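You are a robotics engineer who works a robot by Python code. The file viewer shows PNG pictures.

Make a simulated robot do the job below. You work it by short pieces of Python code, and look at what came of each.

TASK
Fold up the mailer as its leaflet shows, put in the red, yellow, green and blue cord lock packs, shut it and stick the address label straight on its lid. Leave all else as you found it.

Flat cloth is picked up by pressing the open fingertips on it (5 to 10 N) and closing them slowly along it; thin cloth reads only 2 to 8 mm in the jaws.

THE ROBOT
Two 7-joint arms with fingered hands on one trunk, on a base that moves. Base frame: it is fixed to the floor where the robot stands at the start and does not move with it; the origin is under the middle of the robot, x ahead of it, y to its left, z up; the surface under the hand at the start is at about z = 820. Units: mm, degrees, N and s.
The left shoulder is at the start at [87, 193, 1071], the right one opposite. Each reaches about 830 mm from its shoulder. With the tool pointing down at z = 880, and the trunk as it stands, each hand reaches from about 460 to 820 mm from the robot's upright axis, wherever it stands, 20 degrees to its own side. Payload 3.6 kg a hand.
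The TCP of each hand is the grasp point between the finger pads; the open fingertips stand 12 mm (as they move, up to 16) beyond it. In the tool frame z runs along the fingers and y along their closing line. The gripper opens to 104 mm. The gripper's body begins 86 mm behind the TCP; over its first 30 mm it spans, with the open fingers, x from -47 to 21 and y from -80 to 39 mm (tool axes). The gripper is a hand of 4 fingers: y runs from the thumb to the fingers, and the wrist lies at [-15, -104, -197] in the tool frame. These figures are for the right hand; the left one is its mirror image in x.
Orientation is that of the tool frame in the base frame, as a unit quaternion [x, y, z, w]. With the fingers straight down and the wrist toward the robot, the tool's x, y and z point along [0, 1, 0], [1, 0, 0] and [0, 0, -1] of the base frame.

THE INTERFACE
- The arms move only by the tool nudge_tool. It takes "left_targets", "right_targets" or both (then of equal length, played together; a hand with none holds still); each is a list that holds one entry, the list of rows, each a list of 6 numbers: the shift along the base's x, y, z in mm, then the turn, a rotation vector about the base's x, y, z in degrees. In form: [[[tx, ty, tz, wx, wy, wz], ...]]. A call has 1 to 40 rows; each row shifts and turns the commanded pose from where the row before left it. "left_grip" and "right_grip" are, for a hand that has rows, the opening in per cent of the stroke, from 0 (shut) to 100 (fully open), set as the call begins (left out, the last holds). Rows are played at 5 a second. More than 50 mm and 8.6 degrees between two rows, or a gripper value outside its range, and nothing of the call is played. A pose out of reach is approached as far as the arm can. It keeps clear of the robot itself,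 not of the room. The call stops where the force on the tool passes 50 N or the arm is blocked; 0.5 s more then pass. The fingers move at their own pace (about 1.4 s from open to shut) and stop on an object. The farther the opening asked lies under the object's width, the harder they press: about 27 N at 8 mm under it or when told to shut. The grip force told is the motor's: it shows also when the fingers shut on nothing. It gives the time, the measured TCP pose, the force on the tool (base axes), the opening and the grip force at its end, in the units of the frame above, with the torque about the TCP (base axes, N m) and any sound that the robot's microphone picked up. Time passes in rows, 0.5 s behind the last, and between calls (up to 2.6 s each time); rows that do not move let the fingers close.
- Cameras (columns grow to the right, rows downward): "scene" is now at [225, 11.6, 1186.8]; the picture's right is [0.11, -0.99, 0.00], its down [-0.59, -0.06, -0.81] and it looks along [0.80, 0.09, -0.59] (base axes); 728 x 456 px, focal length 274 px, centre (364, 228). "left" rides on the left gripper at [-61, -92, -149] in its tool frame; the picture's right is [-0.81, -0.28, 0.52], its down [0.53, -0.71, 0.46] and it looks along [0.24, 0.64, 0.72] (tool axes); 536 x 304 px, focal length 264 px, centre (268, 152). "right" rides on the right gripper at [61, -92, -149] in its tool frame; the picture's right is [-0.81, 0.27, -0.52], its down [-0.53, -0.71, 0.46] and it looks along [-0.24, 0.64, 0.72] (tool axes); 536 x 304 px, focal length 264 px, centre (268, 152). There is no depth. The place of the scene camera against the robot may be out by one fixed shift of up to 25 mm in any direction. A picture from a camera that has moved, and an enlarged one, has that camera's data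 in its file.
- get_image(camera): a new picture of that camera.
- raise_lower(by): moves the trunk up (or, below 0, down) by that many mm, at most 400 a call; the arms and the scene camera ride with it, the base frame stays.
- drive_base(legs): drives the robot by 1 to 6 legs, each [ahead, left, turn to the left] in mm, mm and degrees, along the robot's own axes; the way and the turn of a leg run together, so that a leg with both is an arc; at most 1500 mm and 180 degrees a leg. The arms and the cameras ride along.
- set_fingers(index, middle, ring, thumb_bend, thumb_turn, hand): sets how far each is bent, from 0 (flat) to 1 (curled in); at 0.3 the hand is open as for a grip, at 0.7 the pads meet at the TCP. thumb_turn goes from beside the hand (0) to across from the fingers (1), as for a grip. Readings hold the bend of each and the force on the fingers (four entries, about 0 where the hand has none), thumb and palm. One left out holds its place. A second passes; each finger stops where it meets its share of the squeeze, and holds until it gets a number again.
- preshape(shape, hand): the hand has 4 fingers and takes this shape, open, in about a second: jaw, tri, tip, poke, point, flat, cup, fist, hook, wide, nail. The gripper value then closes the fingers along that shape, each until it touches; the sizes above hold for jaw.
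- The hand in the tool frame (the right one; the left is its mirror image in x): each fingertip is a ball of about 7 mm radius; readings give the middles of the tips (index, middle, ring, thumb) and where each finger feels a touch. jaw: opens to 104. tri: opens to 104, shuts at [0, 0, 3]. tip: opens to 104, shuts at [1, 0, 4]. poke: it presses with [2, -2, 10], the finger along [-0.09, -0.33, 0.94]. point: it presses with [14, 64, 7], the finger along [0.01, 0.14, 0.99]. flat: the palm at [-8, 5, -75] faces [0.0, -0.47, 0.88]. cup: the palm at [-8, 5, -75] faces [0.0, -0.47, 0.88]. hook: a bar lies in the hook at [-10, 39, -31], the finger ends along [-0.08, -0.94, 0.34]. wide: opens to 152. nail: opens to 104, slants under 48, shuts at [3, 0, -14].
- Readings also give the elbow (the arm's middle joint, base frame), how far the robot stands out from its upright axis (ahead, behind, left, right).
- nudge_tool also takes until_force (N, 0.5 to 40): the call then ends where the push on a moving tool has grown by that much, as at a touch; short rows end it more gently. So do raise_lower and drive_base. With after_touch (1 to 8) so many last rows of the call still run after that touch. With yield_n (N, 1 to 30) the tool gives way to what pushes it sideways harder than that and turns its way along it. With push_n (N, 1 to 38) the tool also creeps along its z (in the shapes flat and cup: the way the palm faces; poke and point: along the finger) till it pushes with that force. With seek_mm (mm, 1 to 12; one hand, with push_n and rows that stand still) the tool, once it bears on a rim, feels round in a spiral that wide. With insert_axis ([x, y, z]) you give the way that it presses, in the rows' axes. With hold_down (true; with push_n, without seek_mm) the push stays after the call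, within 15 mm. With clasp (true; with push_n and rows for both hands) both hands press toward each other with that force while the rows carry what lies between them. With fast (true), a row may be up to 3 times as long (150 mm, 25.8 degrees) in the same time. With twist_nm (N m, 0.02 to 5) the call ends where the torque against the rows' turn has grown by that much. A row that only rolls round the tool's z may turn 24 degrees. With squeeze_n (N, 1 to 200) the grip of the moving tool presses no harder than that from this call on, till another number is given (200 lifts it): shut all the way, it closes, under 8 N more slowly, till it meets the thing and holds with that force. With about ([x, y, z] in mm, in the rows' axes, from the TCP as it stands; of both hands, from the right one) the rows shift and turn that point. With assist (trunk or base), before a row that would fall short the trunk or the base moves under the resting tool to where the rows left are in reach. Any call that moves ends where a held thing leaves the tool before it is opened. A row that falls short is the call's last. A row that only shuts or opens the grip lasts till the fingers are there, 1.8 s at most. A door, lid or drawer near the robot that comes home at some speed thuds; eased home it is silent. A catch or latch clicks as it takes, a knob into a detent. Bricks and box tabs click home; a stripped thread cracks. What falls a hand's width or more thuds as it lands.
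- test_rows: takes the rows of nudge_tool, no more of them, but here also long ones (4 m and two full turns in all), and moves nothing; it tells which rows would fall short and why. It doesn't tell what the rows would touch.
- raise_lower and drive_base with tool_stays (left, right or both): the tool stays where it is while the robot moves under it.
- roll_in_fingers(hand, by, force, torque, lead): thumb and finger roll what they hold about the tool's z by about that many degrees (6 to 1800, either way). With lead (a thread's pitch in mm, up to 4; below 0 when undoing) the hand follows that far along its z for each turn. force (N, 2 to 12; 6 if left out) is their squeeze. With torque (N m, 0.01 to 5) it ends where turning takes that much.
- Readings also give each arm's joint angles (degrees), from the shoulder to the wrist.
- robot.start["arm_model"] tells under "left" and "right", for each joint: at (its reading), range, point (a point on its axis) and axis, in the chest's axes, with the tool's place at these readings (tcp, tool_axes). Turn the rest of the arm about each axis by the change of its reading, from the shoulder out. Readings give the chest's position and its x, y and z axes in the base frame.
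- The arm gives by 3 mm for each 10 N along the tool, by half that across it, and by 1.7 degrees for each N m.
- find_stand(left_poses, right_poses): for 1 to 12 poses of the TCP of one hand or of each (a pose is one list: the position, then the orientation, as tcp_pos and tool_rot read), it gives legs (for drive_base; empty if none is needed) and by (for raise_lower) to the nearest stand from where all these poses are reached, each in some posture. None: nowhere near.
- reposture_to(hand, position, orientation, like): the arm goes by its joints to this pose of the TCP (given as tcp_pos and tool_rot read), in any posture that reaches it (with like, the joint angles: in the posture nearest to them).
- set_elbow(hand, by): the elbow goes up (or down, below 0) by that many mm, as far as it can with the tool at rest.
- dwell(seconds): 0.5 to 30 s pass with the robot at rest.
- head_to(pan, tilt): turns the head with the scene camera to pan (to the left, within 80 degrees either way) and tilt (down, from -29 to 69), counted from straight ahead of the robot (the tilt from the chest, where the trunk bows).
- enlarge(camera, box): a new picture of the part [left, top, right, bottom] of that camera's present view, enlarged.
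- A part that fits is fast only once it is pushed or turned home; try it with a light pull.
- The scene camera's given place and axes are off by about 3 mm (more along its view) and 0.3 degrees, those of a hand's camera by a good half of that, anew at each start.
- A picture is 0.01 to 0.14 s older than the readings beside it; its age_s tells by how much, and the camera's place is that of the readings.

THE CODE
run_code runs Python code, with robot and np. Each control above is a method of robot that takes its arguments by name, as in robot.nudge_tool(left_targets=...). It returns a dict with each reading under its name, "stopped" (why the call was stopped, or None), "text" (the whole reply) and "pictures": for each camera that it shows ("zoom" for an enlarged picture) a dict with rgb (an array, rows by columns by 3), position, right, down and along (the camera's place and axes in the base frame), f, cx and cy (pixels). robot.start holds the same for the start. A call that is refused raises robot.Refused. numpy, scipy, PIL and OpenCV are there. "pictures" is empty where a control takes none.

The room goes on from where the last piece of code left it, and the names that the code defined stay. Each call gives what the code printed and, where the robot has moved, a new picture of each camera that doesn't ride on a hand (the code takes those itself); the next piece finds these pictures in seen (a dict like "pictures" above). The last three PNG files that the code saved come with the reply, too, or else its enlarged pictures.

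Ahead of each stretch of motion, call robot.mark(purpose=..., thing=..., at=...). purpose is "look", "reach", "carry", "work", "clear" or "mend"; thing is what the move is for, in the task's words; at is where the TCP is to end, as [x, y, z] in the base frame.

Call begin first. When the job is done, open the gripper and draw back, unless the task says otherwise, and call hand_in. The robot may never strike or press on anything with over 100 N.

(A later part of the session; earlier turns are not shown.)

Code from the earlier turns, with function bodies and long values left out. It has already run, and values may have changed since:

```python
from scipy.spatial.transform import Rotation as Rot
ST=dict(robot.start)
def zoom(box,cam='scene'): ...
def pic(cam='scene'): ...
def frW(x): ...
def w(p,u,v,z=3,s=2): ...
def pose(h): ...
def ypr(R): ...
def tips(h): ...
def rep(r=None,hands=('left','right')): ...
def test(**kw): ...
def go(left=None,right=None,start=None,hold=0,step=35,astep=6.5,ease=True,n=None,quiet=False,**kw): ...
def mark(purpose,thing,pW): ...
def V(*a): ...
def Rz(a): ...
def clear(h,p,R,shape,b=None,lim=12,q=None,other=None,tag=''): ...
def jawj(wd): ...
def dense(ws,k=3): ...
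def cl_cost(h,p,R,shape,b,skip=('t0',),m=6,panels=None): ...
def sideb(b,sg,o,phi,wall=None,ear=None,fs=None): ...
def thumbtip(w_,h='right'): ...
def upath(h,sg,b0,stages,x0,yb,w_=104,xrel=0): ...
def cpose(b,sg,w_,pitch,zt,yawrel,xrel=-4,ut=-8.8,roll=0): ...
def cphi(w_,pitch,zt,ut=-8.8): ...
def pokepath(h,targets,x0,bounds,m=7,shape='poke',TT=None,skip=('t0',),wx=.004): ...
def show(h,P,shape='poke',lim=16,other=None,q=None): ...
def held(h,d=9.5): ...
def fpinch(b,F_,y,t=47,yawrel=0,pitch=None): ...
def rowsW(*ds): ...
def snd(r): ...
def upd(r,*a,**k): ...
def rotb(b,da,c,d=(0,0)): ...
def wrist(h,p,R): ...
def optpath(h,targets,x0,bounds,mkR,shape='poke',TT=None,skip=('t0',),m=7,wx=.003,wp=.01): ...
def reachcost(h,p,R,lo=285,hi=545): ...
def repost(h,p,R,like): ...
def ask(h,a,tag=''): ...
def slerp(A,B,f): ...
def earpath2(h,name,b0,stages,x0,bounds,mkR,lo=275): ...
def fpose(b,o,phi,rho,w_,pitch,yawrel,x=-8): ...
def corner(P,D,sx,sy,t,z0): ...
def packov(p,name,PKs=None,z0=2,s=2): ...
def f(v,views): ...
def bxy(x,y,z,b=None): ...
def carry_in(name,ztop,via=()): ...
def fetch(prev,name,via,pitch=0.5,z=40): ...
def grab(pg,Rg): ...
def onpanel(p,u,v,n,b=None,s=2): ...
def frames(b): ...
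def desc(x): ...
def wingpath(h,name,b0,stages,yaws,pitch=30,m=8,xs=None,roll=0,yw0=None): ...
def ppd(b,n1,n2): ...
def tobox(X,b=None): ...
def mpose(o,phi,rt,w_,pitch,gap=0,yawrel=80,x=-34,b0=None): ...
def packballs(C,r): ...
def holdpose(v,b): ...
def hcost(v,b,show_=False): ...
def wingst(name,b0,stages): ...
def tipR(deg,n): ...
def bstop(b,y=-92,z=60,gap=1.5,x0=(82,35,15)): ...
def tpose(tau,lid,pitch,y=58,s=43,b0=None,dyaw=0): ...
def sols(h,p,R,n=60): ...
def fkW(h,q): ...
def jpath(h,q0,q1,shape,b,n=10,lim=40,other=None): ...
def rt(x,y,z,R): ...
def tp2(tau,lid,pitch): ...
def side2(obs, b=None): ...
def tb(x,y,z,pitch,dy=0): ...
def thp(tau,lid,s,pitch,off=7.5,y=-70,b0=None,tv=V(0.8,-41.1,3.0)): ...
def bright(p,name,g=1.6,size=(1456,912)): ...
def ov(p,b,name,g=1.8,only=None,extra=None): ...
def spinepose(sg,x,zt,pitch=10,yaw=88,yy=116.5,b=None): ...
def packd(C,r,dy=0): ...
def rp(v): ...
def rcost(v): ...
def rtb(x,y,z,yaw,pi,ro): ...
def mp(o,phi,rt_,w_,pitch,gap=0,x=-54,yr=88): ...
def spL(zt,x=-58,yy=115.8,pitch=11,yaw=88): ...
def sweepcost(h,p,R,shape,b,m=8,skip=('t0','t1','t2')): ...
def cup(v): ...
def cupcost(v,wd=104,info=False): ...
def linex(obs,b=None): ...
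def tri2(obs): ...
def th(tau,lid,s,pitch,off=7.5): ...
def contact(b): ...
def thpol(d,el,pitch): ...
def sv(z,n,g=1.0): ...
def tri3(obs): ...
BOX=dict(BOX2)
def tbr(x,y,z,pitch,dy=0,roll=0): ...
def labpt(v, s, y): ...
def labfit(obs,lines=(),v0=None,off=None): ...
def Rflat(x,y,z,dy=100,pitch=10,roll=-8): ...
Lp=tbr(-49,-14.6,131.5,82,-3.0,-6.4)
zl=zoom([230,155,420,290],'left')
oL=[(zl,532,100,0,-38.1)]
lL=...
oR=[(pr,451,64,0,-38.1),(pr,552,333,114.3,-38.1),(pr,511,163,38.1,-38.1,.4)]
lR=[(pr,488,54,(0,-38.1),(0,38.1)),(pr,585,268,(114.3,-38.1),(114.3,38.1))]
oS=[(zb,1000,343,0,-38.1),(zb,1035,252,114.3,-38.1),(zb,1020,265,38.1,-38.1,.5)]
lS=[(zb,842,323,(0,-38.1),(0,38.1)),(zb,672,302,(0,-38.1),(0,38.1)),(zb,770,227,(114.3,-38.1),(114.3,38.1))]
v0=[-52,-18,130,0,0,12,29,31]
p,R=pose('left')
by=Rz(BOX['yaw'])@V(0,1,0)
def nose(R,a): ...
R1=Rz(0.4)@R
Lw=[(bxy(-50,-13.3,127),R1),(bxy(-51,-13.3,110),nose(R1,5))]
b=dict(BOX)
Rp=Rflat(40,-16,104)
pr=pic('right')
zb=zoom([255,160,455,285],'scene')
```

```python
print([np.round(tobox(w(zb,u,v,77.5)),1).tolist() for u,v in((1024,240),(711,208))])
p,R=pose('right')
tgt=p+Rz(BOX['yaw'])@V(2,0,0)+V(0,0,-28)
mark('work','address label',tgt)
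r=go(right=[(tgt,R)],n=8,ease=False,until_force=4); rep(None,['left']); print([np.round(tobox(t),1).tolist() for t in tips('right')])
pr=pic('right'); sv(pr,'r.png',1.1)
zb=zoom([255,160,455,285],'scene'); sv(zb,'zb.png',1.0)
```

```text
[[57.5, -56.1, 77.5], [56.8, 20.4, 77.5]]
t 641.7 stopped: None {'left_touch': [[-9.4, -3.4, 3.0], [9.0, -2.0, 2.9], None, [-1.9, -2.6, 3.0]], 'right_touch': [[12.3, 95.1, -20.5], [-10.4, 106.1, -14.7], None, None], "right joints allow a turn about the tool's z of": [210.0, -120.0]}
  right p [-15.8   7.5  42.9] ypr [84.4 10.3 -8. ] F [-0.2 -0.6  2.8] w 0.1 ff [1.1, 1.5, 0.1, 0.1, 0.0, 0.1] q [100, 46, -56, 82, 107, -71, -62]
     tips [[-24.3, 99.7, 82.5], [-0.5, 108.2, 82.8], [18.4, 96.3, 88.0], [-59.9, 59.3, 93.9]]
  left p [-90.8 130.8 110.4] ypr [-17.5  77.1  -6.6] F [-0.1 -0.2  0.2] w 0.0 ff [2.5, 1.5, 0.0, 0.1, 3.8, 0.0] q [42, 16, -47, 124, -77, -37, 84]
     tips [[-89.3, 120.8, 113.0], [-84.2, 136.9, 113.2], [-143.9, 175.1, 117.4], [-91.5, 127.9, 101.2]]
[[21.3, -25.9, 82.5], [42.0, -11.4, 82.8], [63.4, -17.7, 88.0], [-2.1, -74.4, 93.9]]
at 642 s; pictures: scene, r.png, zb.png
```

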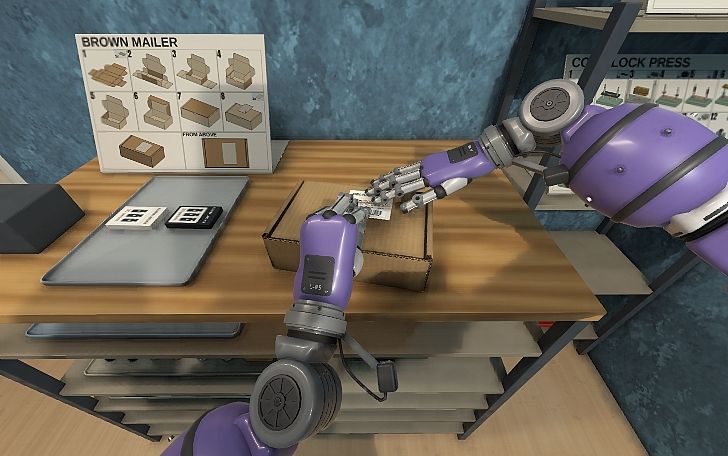

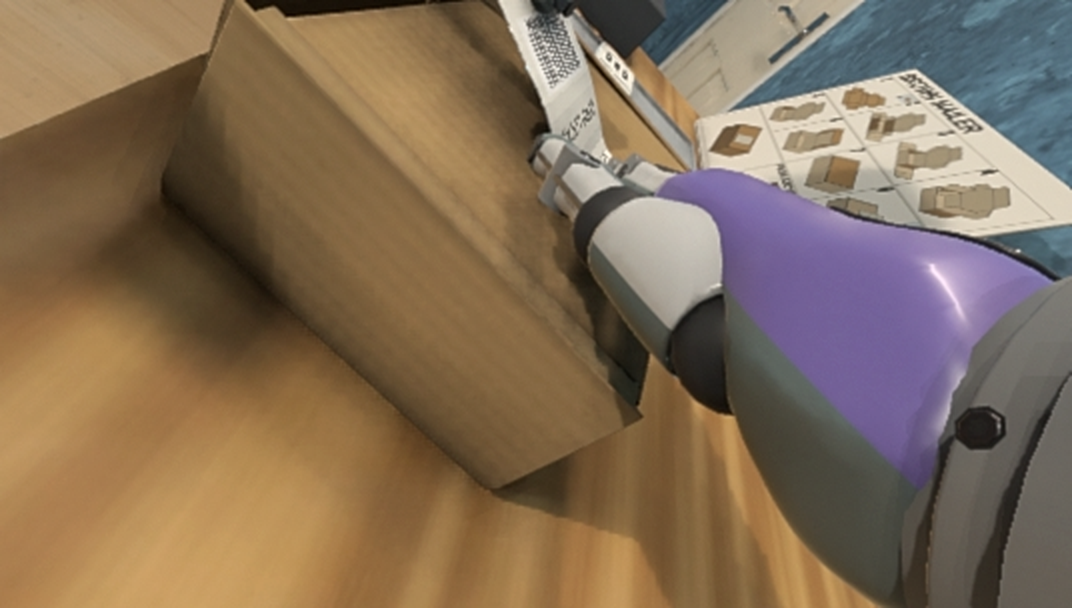

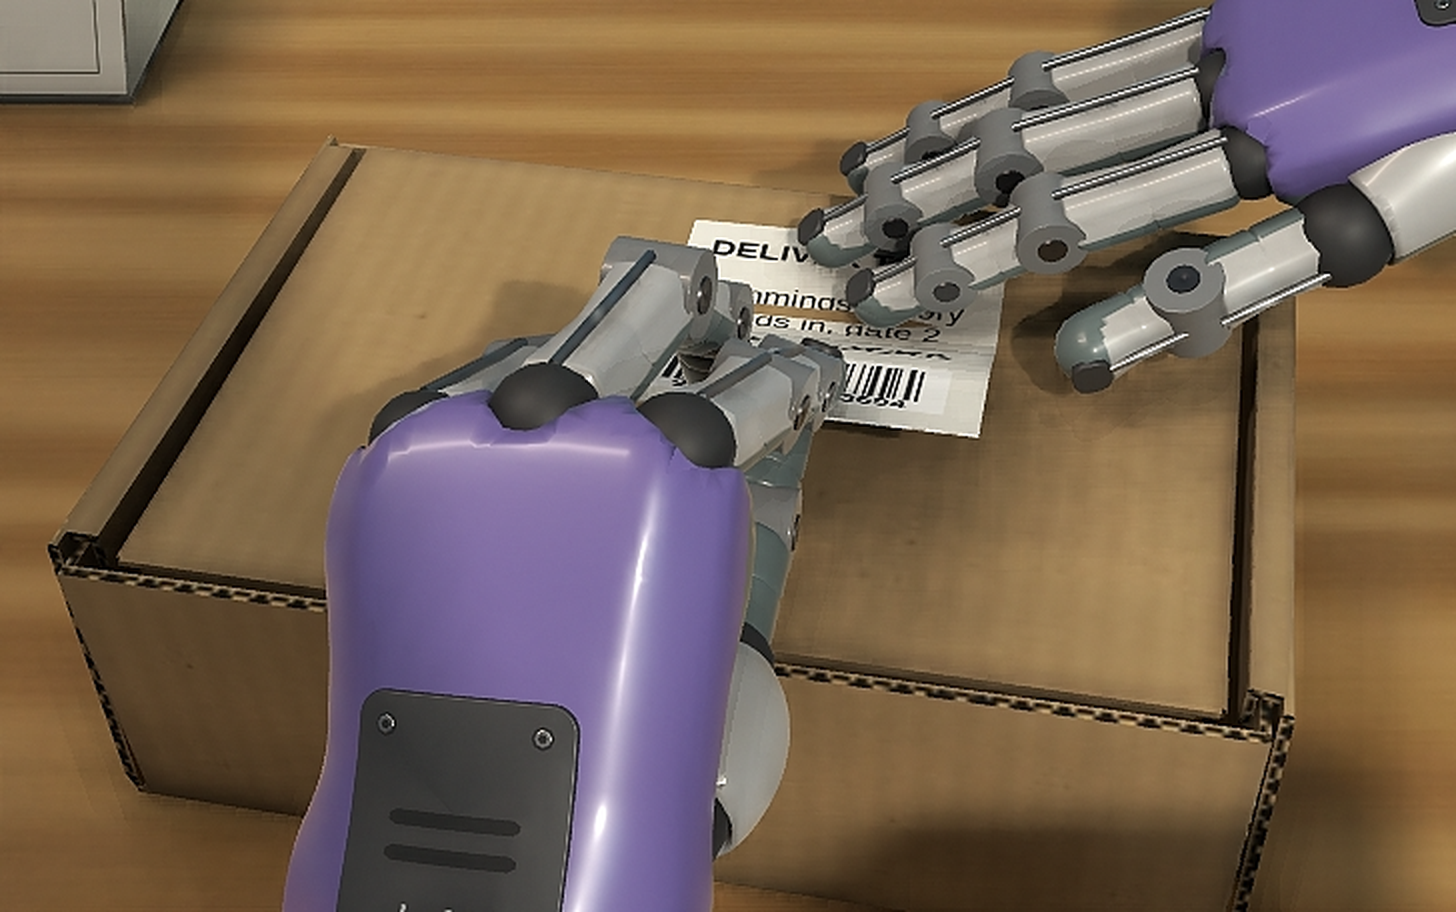

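```python
z2=zoom([335,175,415,225],'scene'); sv(z2,'z2.png',1.0)
print([np.round(tobox(w(zb,u,v,77.5)),1).tolist() for u,v in((694,220),(805,230),(686,243),(1003,285),(1000,325))])
```

```text
[[52.2, 23.5, 77.5], [53.1, -3.8, 77.5], [42.4, 23.2, 77.5], [39.5, -53.4, 77.5], [24.0, -54.4, 77.5]]
at 642 s; pictures: z2.png
```

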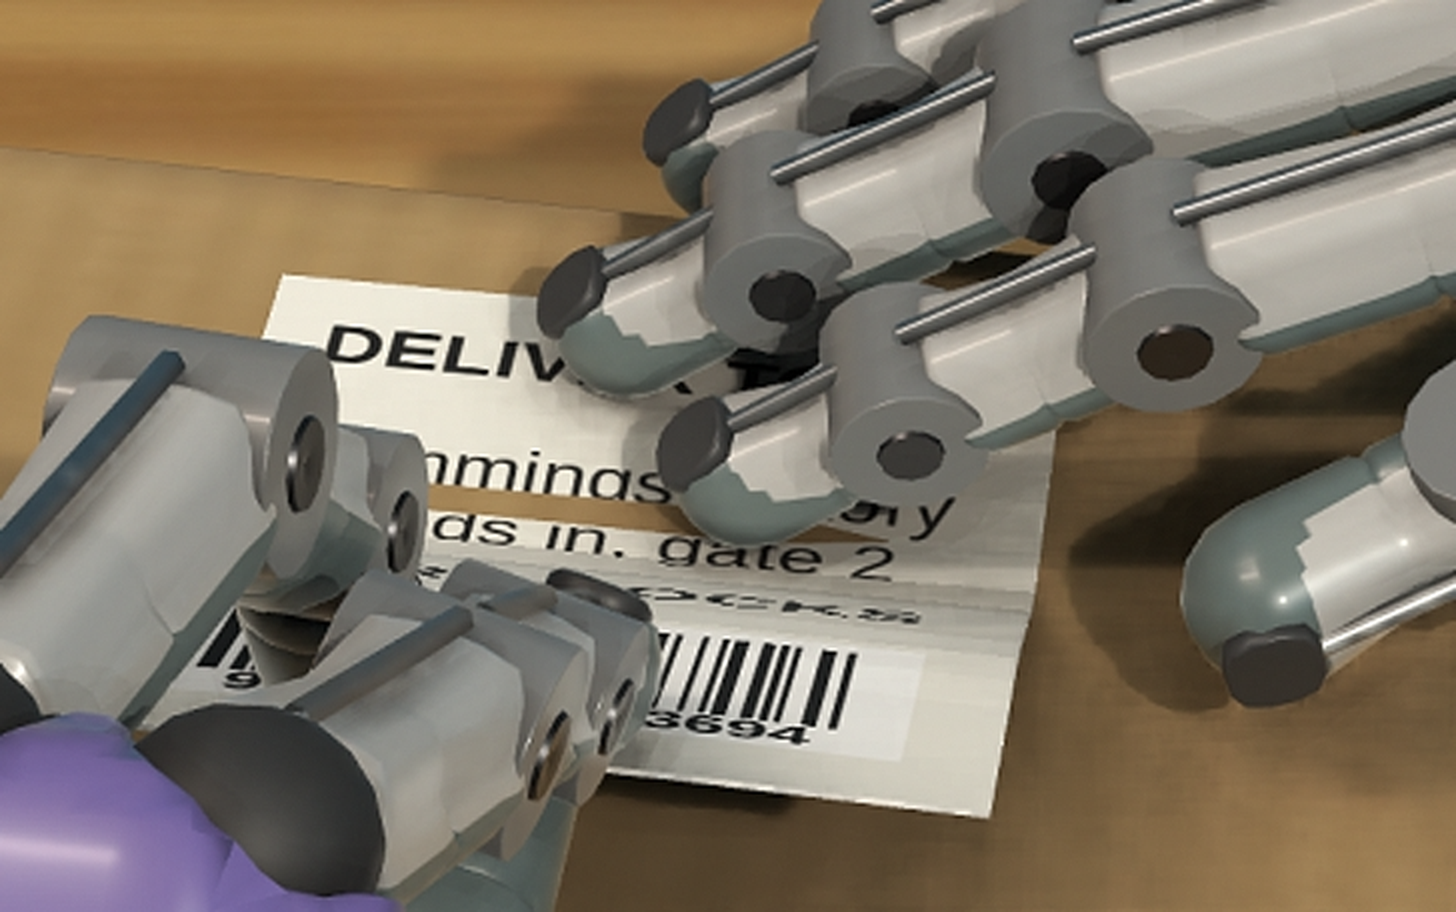

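```python
def bw(p,u,v,z): return tobox(w(p,u,v,z))
def ang(a,b,along): 
    d=b-a; return np.degrees(np.arctan2(d[1],d[0])) if along=='x' else np.degrees(np.arctan2(-d[0],d[1]))
A=[bw(z2,*x,77.5) for x in((283,275),(535,296),(263,338),(1055,430),(1036,575))]; print(np.round(A,1))
print('far edge',ang(A[1],A[0],'y'),'left',ang(A[2],A[0],'x'),'right',ang(A[4],A[3],'x'))
B_=[bw(z2,*x,78) for x in((0,146),(640,213))]; print(np.round(B_,1),'lid back',ang(B_[1],B_[0],'y'))
for z in (106,108,110):
    N=[bw(z2,*x,z) for x in((991,817),(610,773))]; print(z,np.round(N,1).tolist(),'near',ang(N[0],N[1],'y'),'overall',ang(N[0],A[3],'x'))
```

```text
[[ 52.4  23.1  77.5]
 [ 53.4  -1.7  77.5]
 [ 41.6  22.6  77.5]
 [ 40.9 -53.6  77.5]
 [ 18.4 -54.3  77.5]]
far edge 2.4319598734643364 left 2.6075723293867146 right 1.8998276939198175
[[68.7 56.  78. ]
 [68.8 -9.3 78. ]] lid back 0.0830029055370422
106 [[-49.7, -56.6, 106.0], [-50.0, -27.1, 106.0]] near 0.5176976688743924 overall 1.9048396807434445
108 [[-52.1, -56.7, 108.0], [-52.3, -27.5, 108.0]] near 0.5176976688744376 overall 1.9534442594561685
110 [[-54.4, -56.9, 110.0], [-54.7, -27.9, 110.0]] near 0.5176976688743431 overall 1.9996298009962161
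at 642 s; pictures: none, as the robot has not moved
```

```python
def nud(h,dbox,n=2,hold=0,**kw):
    d=frW(Rz(BOX['yaw'])@V(*dbox))-frW(V(0,0,0)); r=upd(robot.nudge_tool(**{h+'_targets':[[[*map(float,d/n),0.,0.,0.]]*n+[[0.]*6]*hold]},**kw)); rep(r,[h]); print('   box tips',[np.round(tobox(t),1).tolist() for t in tips(h)]); return r
mark('work','address label',pose('right')[0]+Rz(BOX['yaw'])@V(0,-3,0))
r=nud('right',(-0.5,-3,0),2,1)
z2=zoom([335,175,415,225],'scene'); sv(z2,'z2.png',1.0)
zb=zoom([255,160,455,285],'scene'); sv(zb,'zb.png',1.0)
```

```text
t 642.6 stopped: None {'left_touch': [[-8.7, -3.3, 3.4], [8.5, -2.1, 3.3], None, [-2.0, -3.1, 3.7]], 'right_touch': [[12.7, 95.9, -20.0], [-10.8, 106.2, -14.9], None, None], "right joints allow a turn about the tool's z of": [210.0, -120.0]}
  right p [-18.2   5.8  41.9] ypr [84.4 10.3 -7.9] F [0.7 0.1 3.5] w 96.0 ff [1.2, 1.6, 0.1, 0.1, 0.1, 0.1] q [100, 47, -56, 82, 108, -71, -62]
     tips [[-26.7, 98.0, 81.5], [-2.9, 106.5, 81.8], [16.1, 94.6, 86.9], [-62.2, 57.6, 93.0]]
   box tips [[19.5, -28.2, 81.5], [40.1, -13.7, 81.8], [61.5, -20.0, 86.9], [-4.0, -76.7, 93.0]]
at 643 s; pictures: scene, z2.png, zb.png
```

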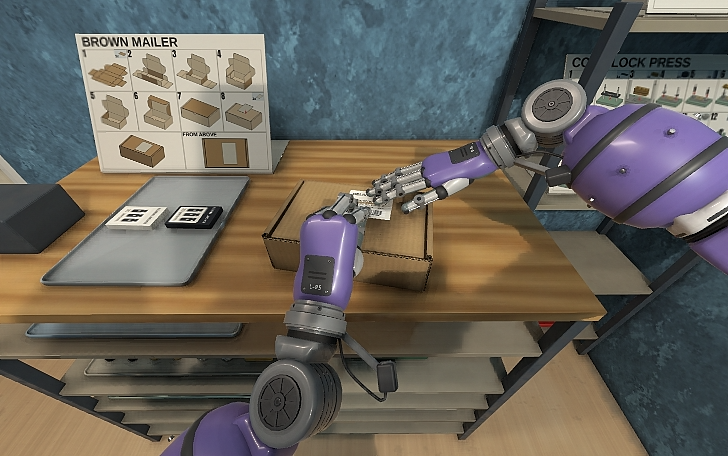

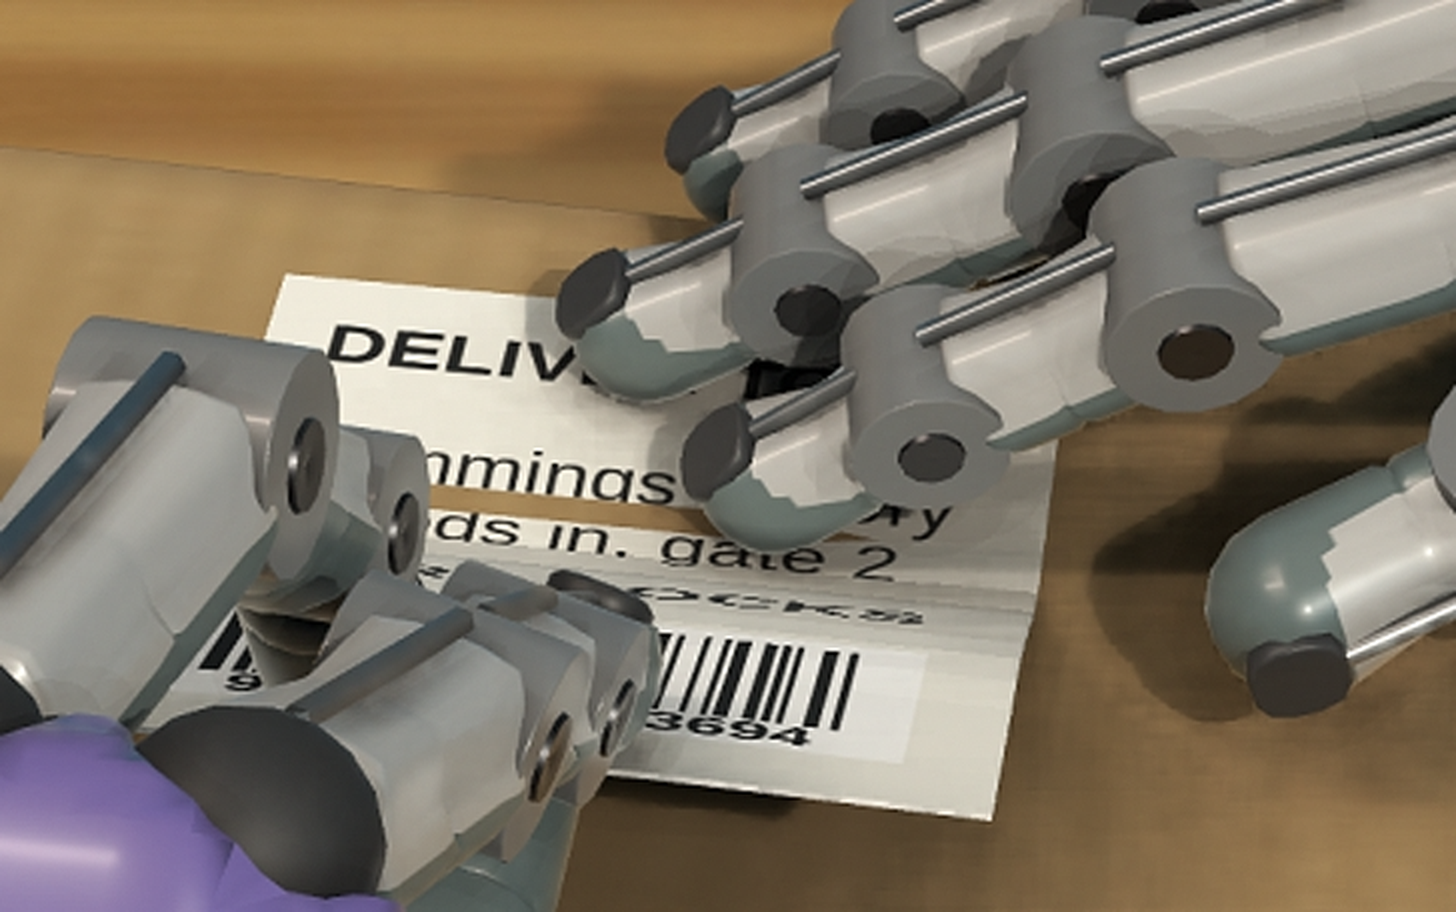

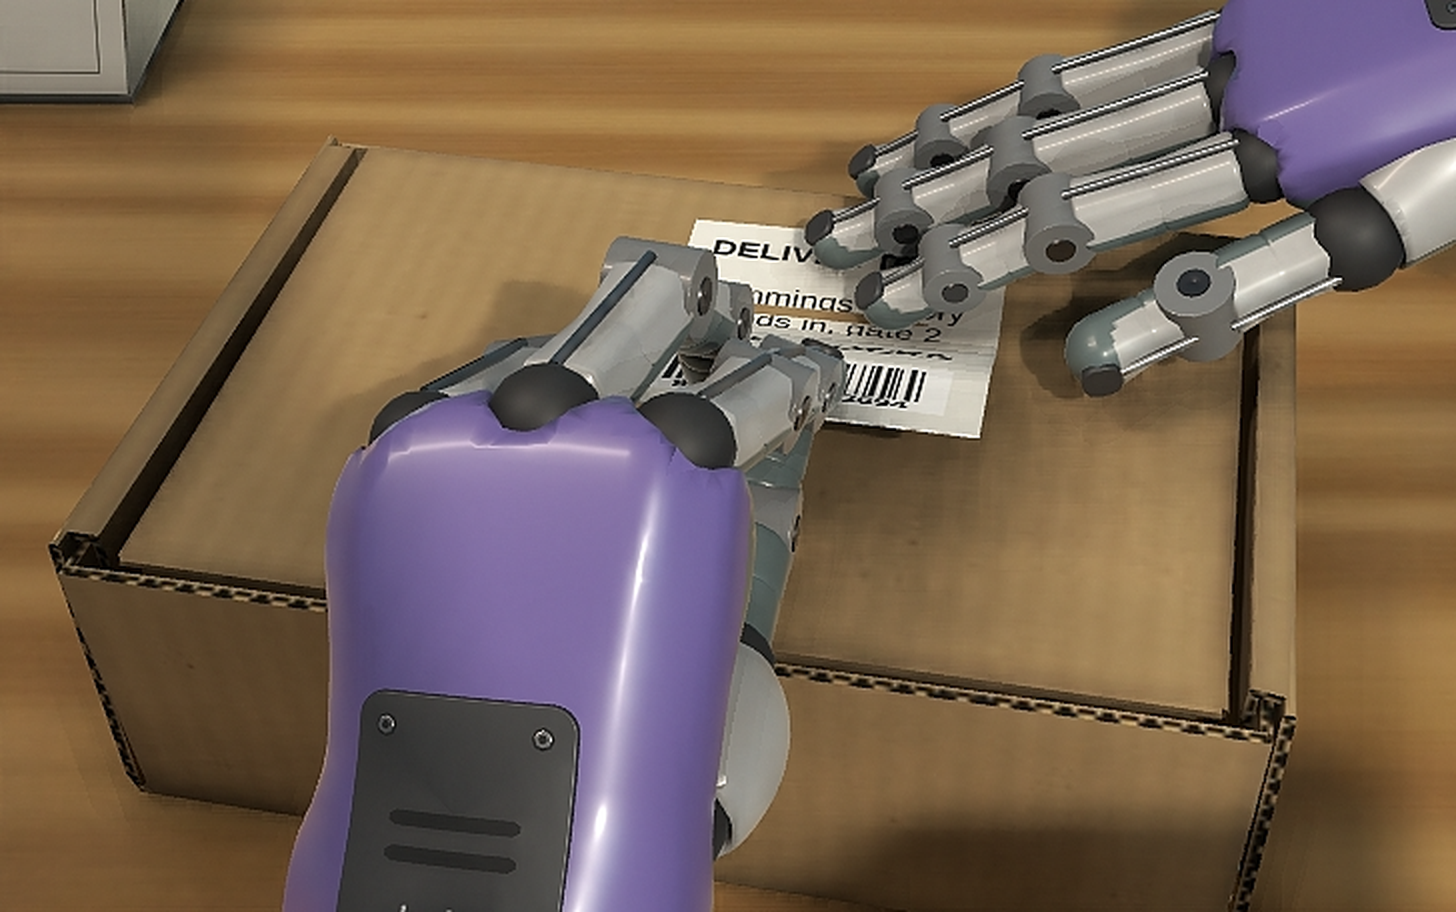

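```python
mark('mend','address label',pose('right')[0]+V(0,0,12))
r=nud('right',(0,1.5,12),3,1)
z2=zoom([335,175,415,225],'scene'); sv(z2,'z2.png',1.0)
pr=pic('right'); sv(pr,'r.png',1.1)
```

```text
t 643.8 stopped: None {'left_touch': [[-8.9, -2.7, 3.1], [8.8, -1.7, 2.5], None, [-2.4, -3.3, 3.8]], "right joints allow a turn about the tool's z of": [210.0, -120.0]}
  right p [-16.9   7.4  54. ] ypr [84.5  9.8 -7.9] F [-0.8  0.4 -1.4] w 0.1 ff [0.0, 0.0, 0.1, 0.1, 0.0, 0.1] q [101, 46, -56, 83, 107, -72, -61]
     tips [[-26.8, 98.9, 92.8], [-2.8, 106.5, 91.1], [17.5, 96.5, 98.3], [-60.9, 59.6, 104.6]]
   box tips [[19.1, -27.4, 92.8], [40.2, -13.7, 91.1], [62.4, -17.8, 98.3], [-3.1, -74.5, 104.6]]
at 644 s; pictures: scene, z2.png, r.png
```

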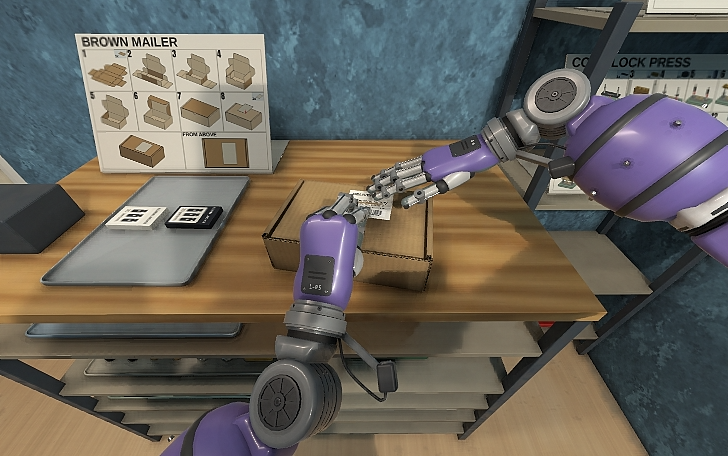

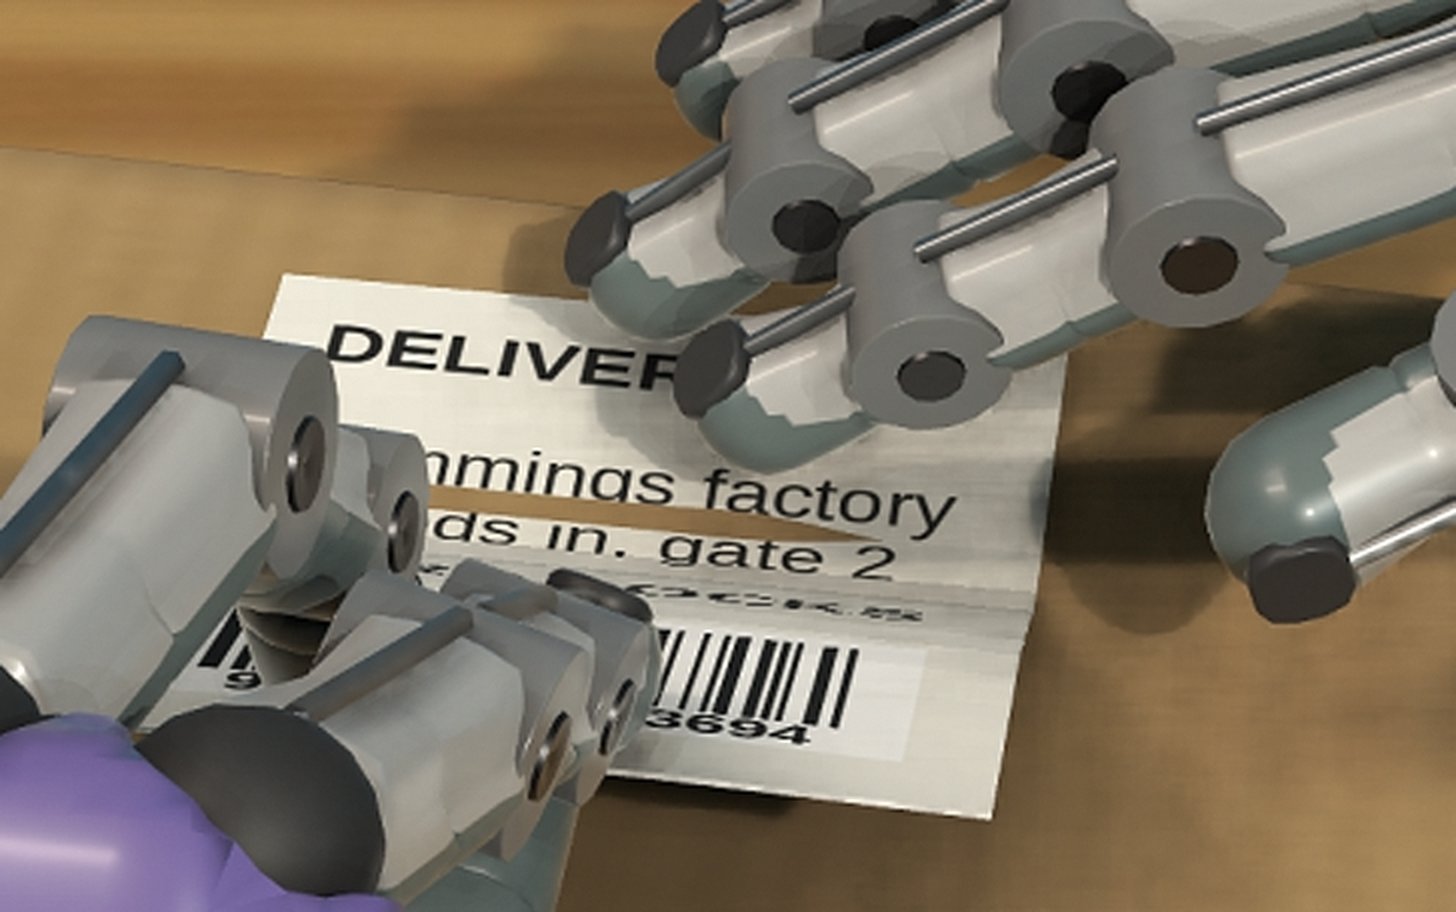

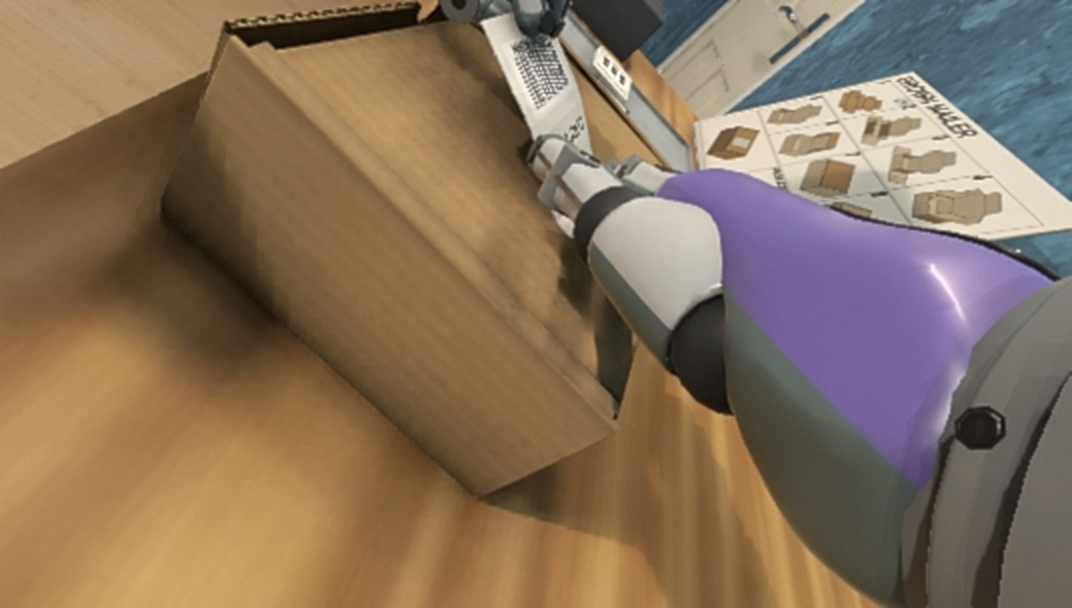

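```python
mark('work','address label',pose('right')[0]+V(0,0,-22))
r=nud('right',(1,0,-12),3)
r=nud('right',(0,-1.5,-8),4,2)
print(ST['right_bend'],ST['right_fingertips'])
z2=zoom([335,175,415,225],'scene'); sv(z2,'z2.png',1.0)
zb=zoom([255,160,455,285],'scene'); sv(zb,'zb.png',1.0)
```

```text
t 644.9 stopped: None {'left_touch': [[-9.3, -2.6, 3.5], [9.1, -1.7, 3.0], None, [-1.8, -3.3, 2.5]], 'right_touch': [[13.8, 96.1, -19.7], [-9.3, 105.9, -14.9], None, None], "right joints allow a turn about the tool's z of": [210.0, -120.0]}
  right p [-17.    6.   42.4] ypr [84.7 10.2 -8. ] F [-1.1  0.2  2.8] w 0.1 ff [0.8, 1.4, 0.1, 0.1, 0.0, 0.0] q [100, 46, -56, 82, 107, -72, -62]
     tips [[-26.4, 97.8, 82.7], [-2.4, 106.6, 82.9], [16.9, 95.1, 87.3], [-61.3, 57.7, 93.2]]
   box tips [[19.8, -28.3, 82.7], [40.5, -13.4, 82.9], [62.2, -19.4, 87.3], [-3.1, -76.3, 93.2]]
t 646.6 stopped: None {'left_mean force': [0.56, -0.3, -0.14], 'left_touch': [[-9.3, -3.3, 3.3], [9.3, -2.1, 3.4], None, [-2.3, -3.0, 2.7]], 'right_mean force': [0.29, 0.27, 9.66], 'right_touch': [[11.9, 96.8, -21.5], [-11.3, 107.2, -16.7], None, None], "right joints allow a turn about the tool's z of": [210.0, -120.0]}
  right p [-17.8   4.6  38.2] ypr [84.3 11.7 -8.2] F [ 0.1  1.6 10.7] w 0.1 ff [5.1, 5.3, 0.1, 0.1, 0.1, 0.0] q [98, 47, -55, 82, 108, -70, -64]
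     tips [[-26.7, 95.2, 81.0], [-2.4, 104.4, 82.5], [16.0, 92.3, 85.7], [-62.4, 55.0, 90.1]]
   box tips [[20.2, -30.9, 81.0], [41.2, -15.6, 82.5], [62.1, -22.3, 85.7], [-3.4, -79.2, 90.1]]
[0.0, 0.0, 0.0, 0.7, 0.0] [[11.6, 96.6, -25.8], [-11.7, 107.5, -21.6], [-31.4, 97.6, -24.1], [41.4, 56.7, -47.9]]
at 647 s; pictures: scene, z2.png, zb.png
```

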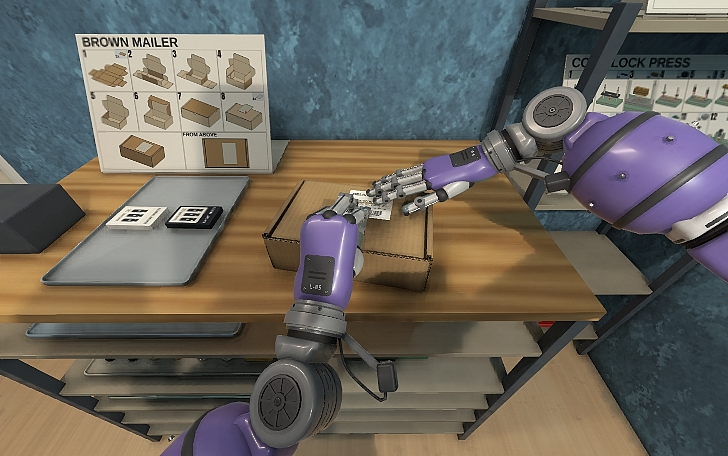

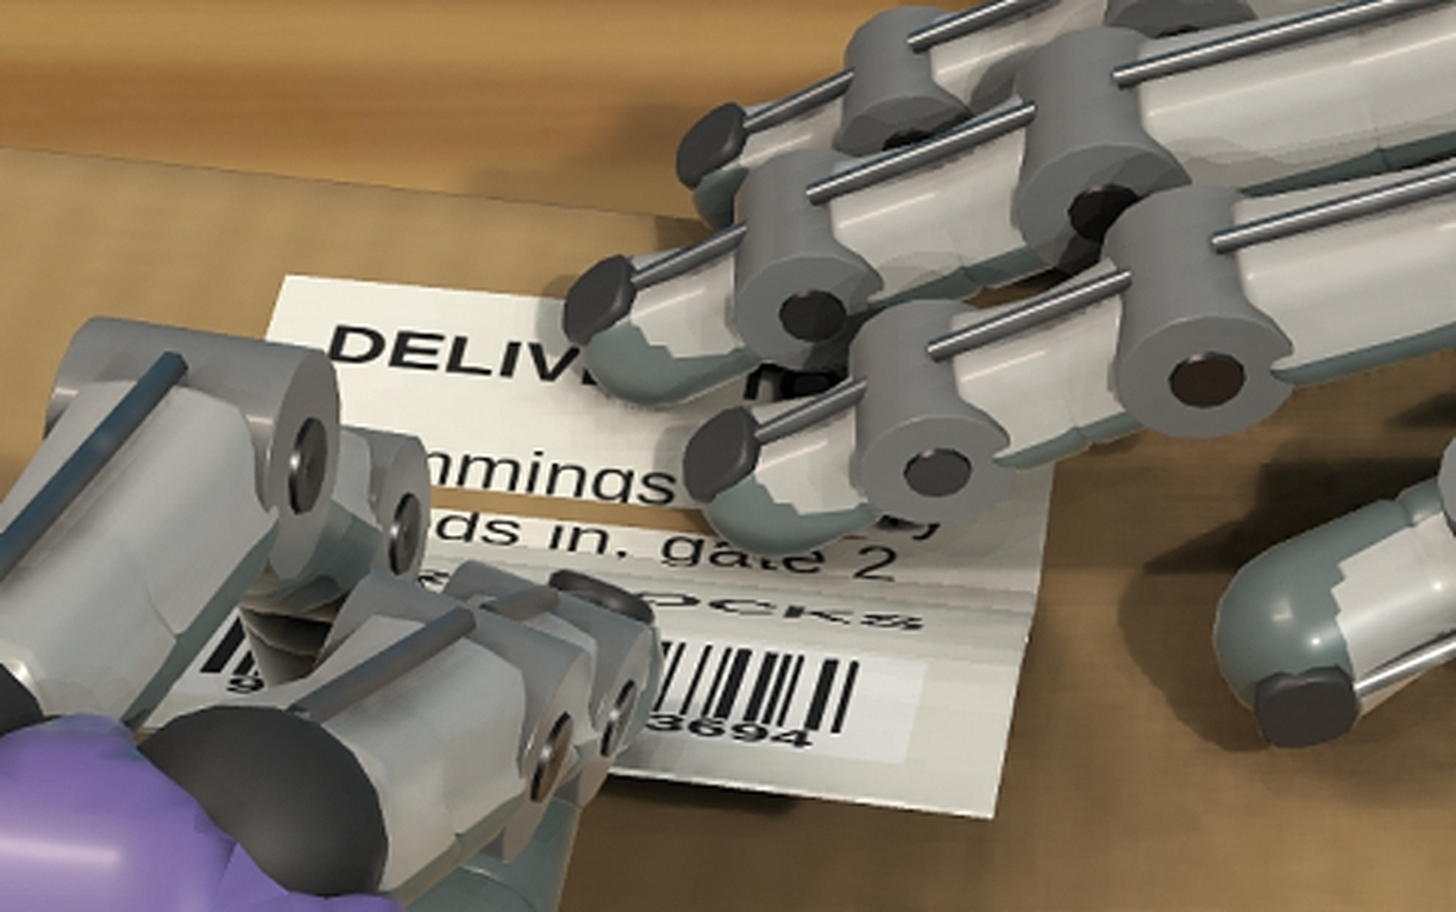

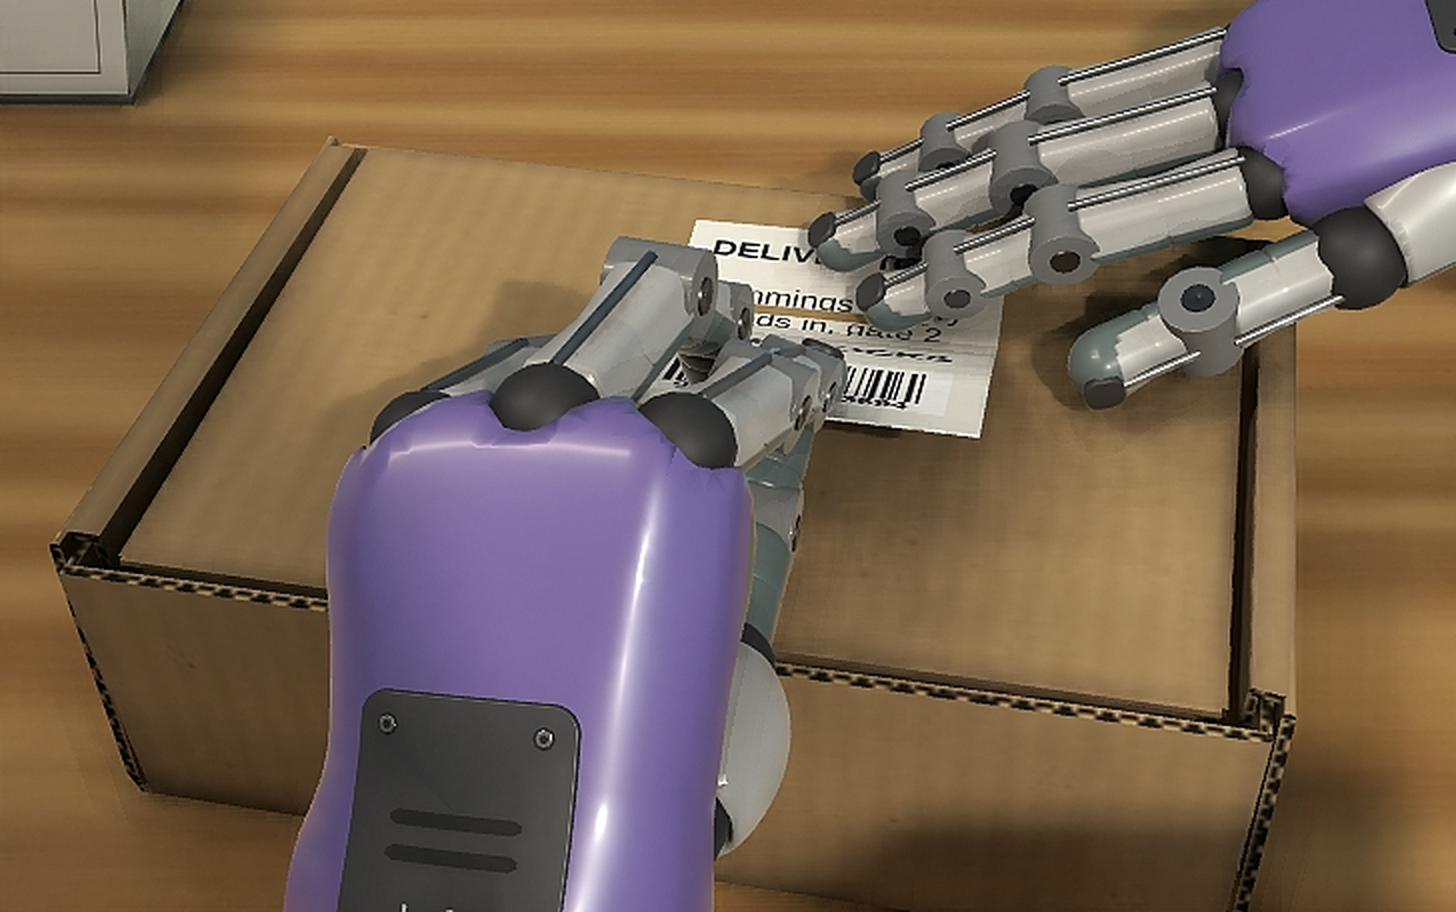

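```python
p,R=pose('left'); vp=V(0,-2.6,3.2); Pp=tobox(p+R@vp); print(Pp,ypr(R))
H2=V(14.7,0,77.3)
b=dict(BOX); b['x'],b['y']=bxy(-7.5,1.5,0)[:2]; b['F']=86.5; b['lid']=91.3
def Lpose(beta,alpha,L1=33.0,slack=0.3):
    x=H2[0]-38.1*np.cos(np.radians(beta))-L1*np.cos(np.radians(alpha))+slack; z=H2[2]+38.1*np.sin(np.radians(beta))+L1*np.sin(np.radians(alpha))
    Rn=nose(R,alpha-18); return (bxy(x,Pp[1],z)-Rn@vp,Rn)
for be,al in ((33,18),(24,24),(12,31),(-1,36),(-1,40),(-1,44)):
    P=Lpose(be,al); print(be,al,np.round(tobox(P[0]+P[1]@vp),1),np.round(ypr(P[1]),1)); clear('left',*P,1,b,lim=12)
test(left=[Lpose(24,24),Lpose(12,31),Lpose(-1,40)])
print(np.round(tobox(w(z2,1030,622,99)),1),np.round(tobox(w(z2,994,817,109)),1))
```

```text
[-48.7 -14.3 107.2] [-17.6  77.2  -6.6]
33 18 [-48.3 -14.3 108.2] [-17.6  77.2  -6.6]
 l p [-91, 131, 111] q [42, 15, -47, 124, -76, -37, 83]  th/F:8 th/lid:10
24 24 [-50.  -14.3 106.2] [-16.9  71.2  -6.8]
 l p [-92, 131, 110] q [43, 15, -47, 128, -62, -41, 69]  th/F:11
12 31 [-50.6 -14.3 102.2] [-16.   64.1  -6.9]
 l p [-92, 131, 106] q [46, 15, -47, 131, -48, -49, 58]  th/F:11 th/lid:11
-1 36 [-49.8 -14.3  96. ] [-15.4  59.1  -6.9]
 l p [-91, 131, 100] q [48, 15, -48, 133, -41, -55, 54]  th/F:8 th/lid:8 t3/lid:9 th/tuck:11
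-1 40 [-48.4 -14.3  97.8] [-14.9  55.1  -6.9]
 l p [-89, 130, 102] q [51, 14, -47, 134, -35, -61, 49]  th/lid:11 t3/lid:11
-1 44 [-46.8 -14.3  99.6] [-14.5  51.   -6.9]
 l p [-87, 130, 104] q [54, 13, -47, 134, -29, -67, 46]  
every row is in reach
left fingertips at the last pose, as now bent (base frame): [[355.0, -456.0, 922.0], [363.0, -441.0, 921.0], [316.0, -398.0, 951.0], [350.0, -448.0, 913.0]]
[-16.2 -56.   99. ] [-53.3 -56.8 109. ]
at 647 s; pictures: scene
```

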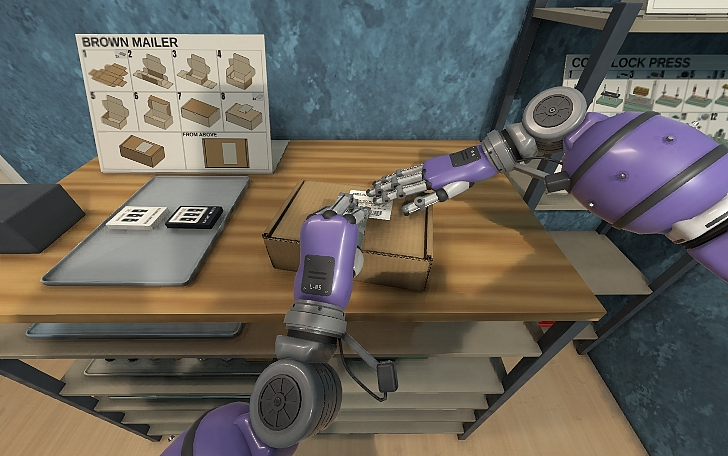

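```python
Lw=[Lpose(24,24),Lpose(12,29),Lpose(-1,34,slack=0.6)]
clear('left',*Lw[-1],1,b,lim=12)
mark('work','address label',Lw[-1][0])
r=go(left=Lw,n=8,ease=False,until_force=4); rep(None,['right']); print(ST['left_fingertips'])
pr=pic('right'); sv(pr,'r.png',1.1)
zb=zoom([255,160,455,285],'scene'); sv(zb,'zb.png',1.0)
zl=zoom([200,140,420,290],'left'); sv(zl,'zl.png',1.3)
```

```text
l p [-91, 131, 99] q [47, 15, -48, 132, -44, -52, 56]  th/F:6 th/lid:6 t3/lid:8 th/tuck:9
t 649.0 stopped: stopped in row 8 (left hand): the force on the tool changed by as much as was asked; the commanded pose now lies on the row's line, as far along as the tool got {'left_touch': [[-7.1, -3.4, 3.1], [8.9, -2.5, 2.3], None, [-2.0, -3.5, 3.6]], 'right_touch': [[12.6, 92.2, -15.8], [-7.8, 102.5, -11.1], None, None], "left joints allow a turn about the tool's z of": [260.0, -50.0], 'stopped in row 8 (left hand)': "the force on the tool changed by as much as was asked; the commanded pose now lies on the row's line, as far along as the tool got"}
  left p [-91.1 131.6 101.5] ypr [-15.5  61.8  -6.6] F [-0.5 -0.9  0.1] w 0.0 ff [3.1, 1.3, 0.1, 0.1, 4.7, 0.0] q [47, 16, -48, 132, -46, -52, 57]
     tips [[-89.0, 121.4, 102.9], [-84.0, 137.5, 103.0], [-140.5, 174.4, 125.0], [-93.1, 130.1, 93.4]]
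  right p [-16.7   7.9  42.8] ypr [83.8 13.1 -8.4] F [-0.2  2.   7.1] w 95.9 ff [2.3, 3.6, 0.0, 0.0, 0.1, 0.0] q [98, 47, -54, 82, 109, -70, -64]
     tips [[-26.3, 95.7, 81.3], [-2.6, 103.9, 82.7], [17.3, 94.3, 92.5], [-61.3, 57.4, 95.6]]
[[-9.3, 2.5, 4.0], [7.4, 4.6, 3.5], [25.2, -4.5, -64.6], [-1.0, -8.0, 2.6]]
at 649 s; pictures: scene, r.png, zb.png, zl.png
```

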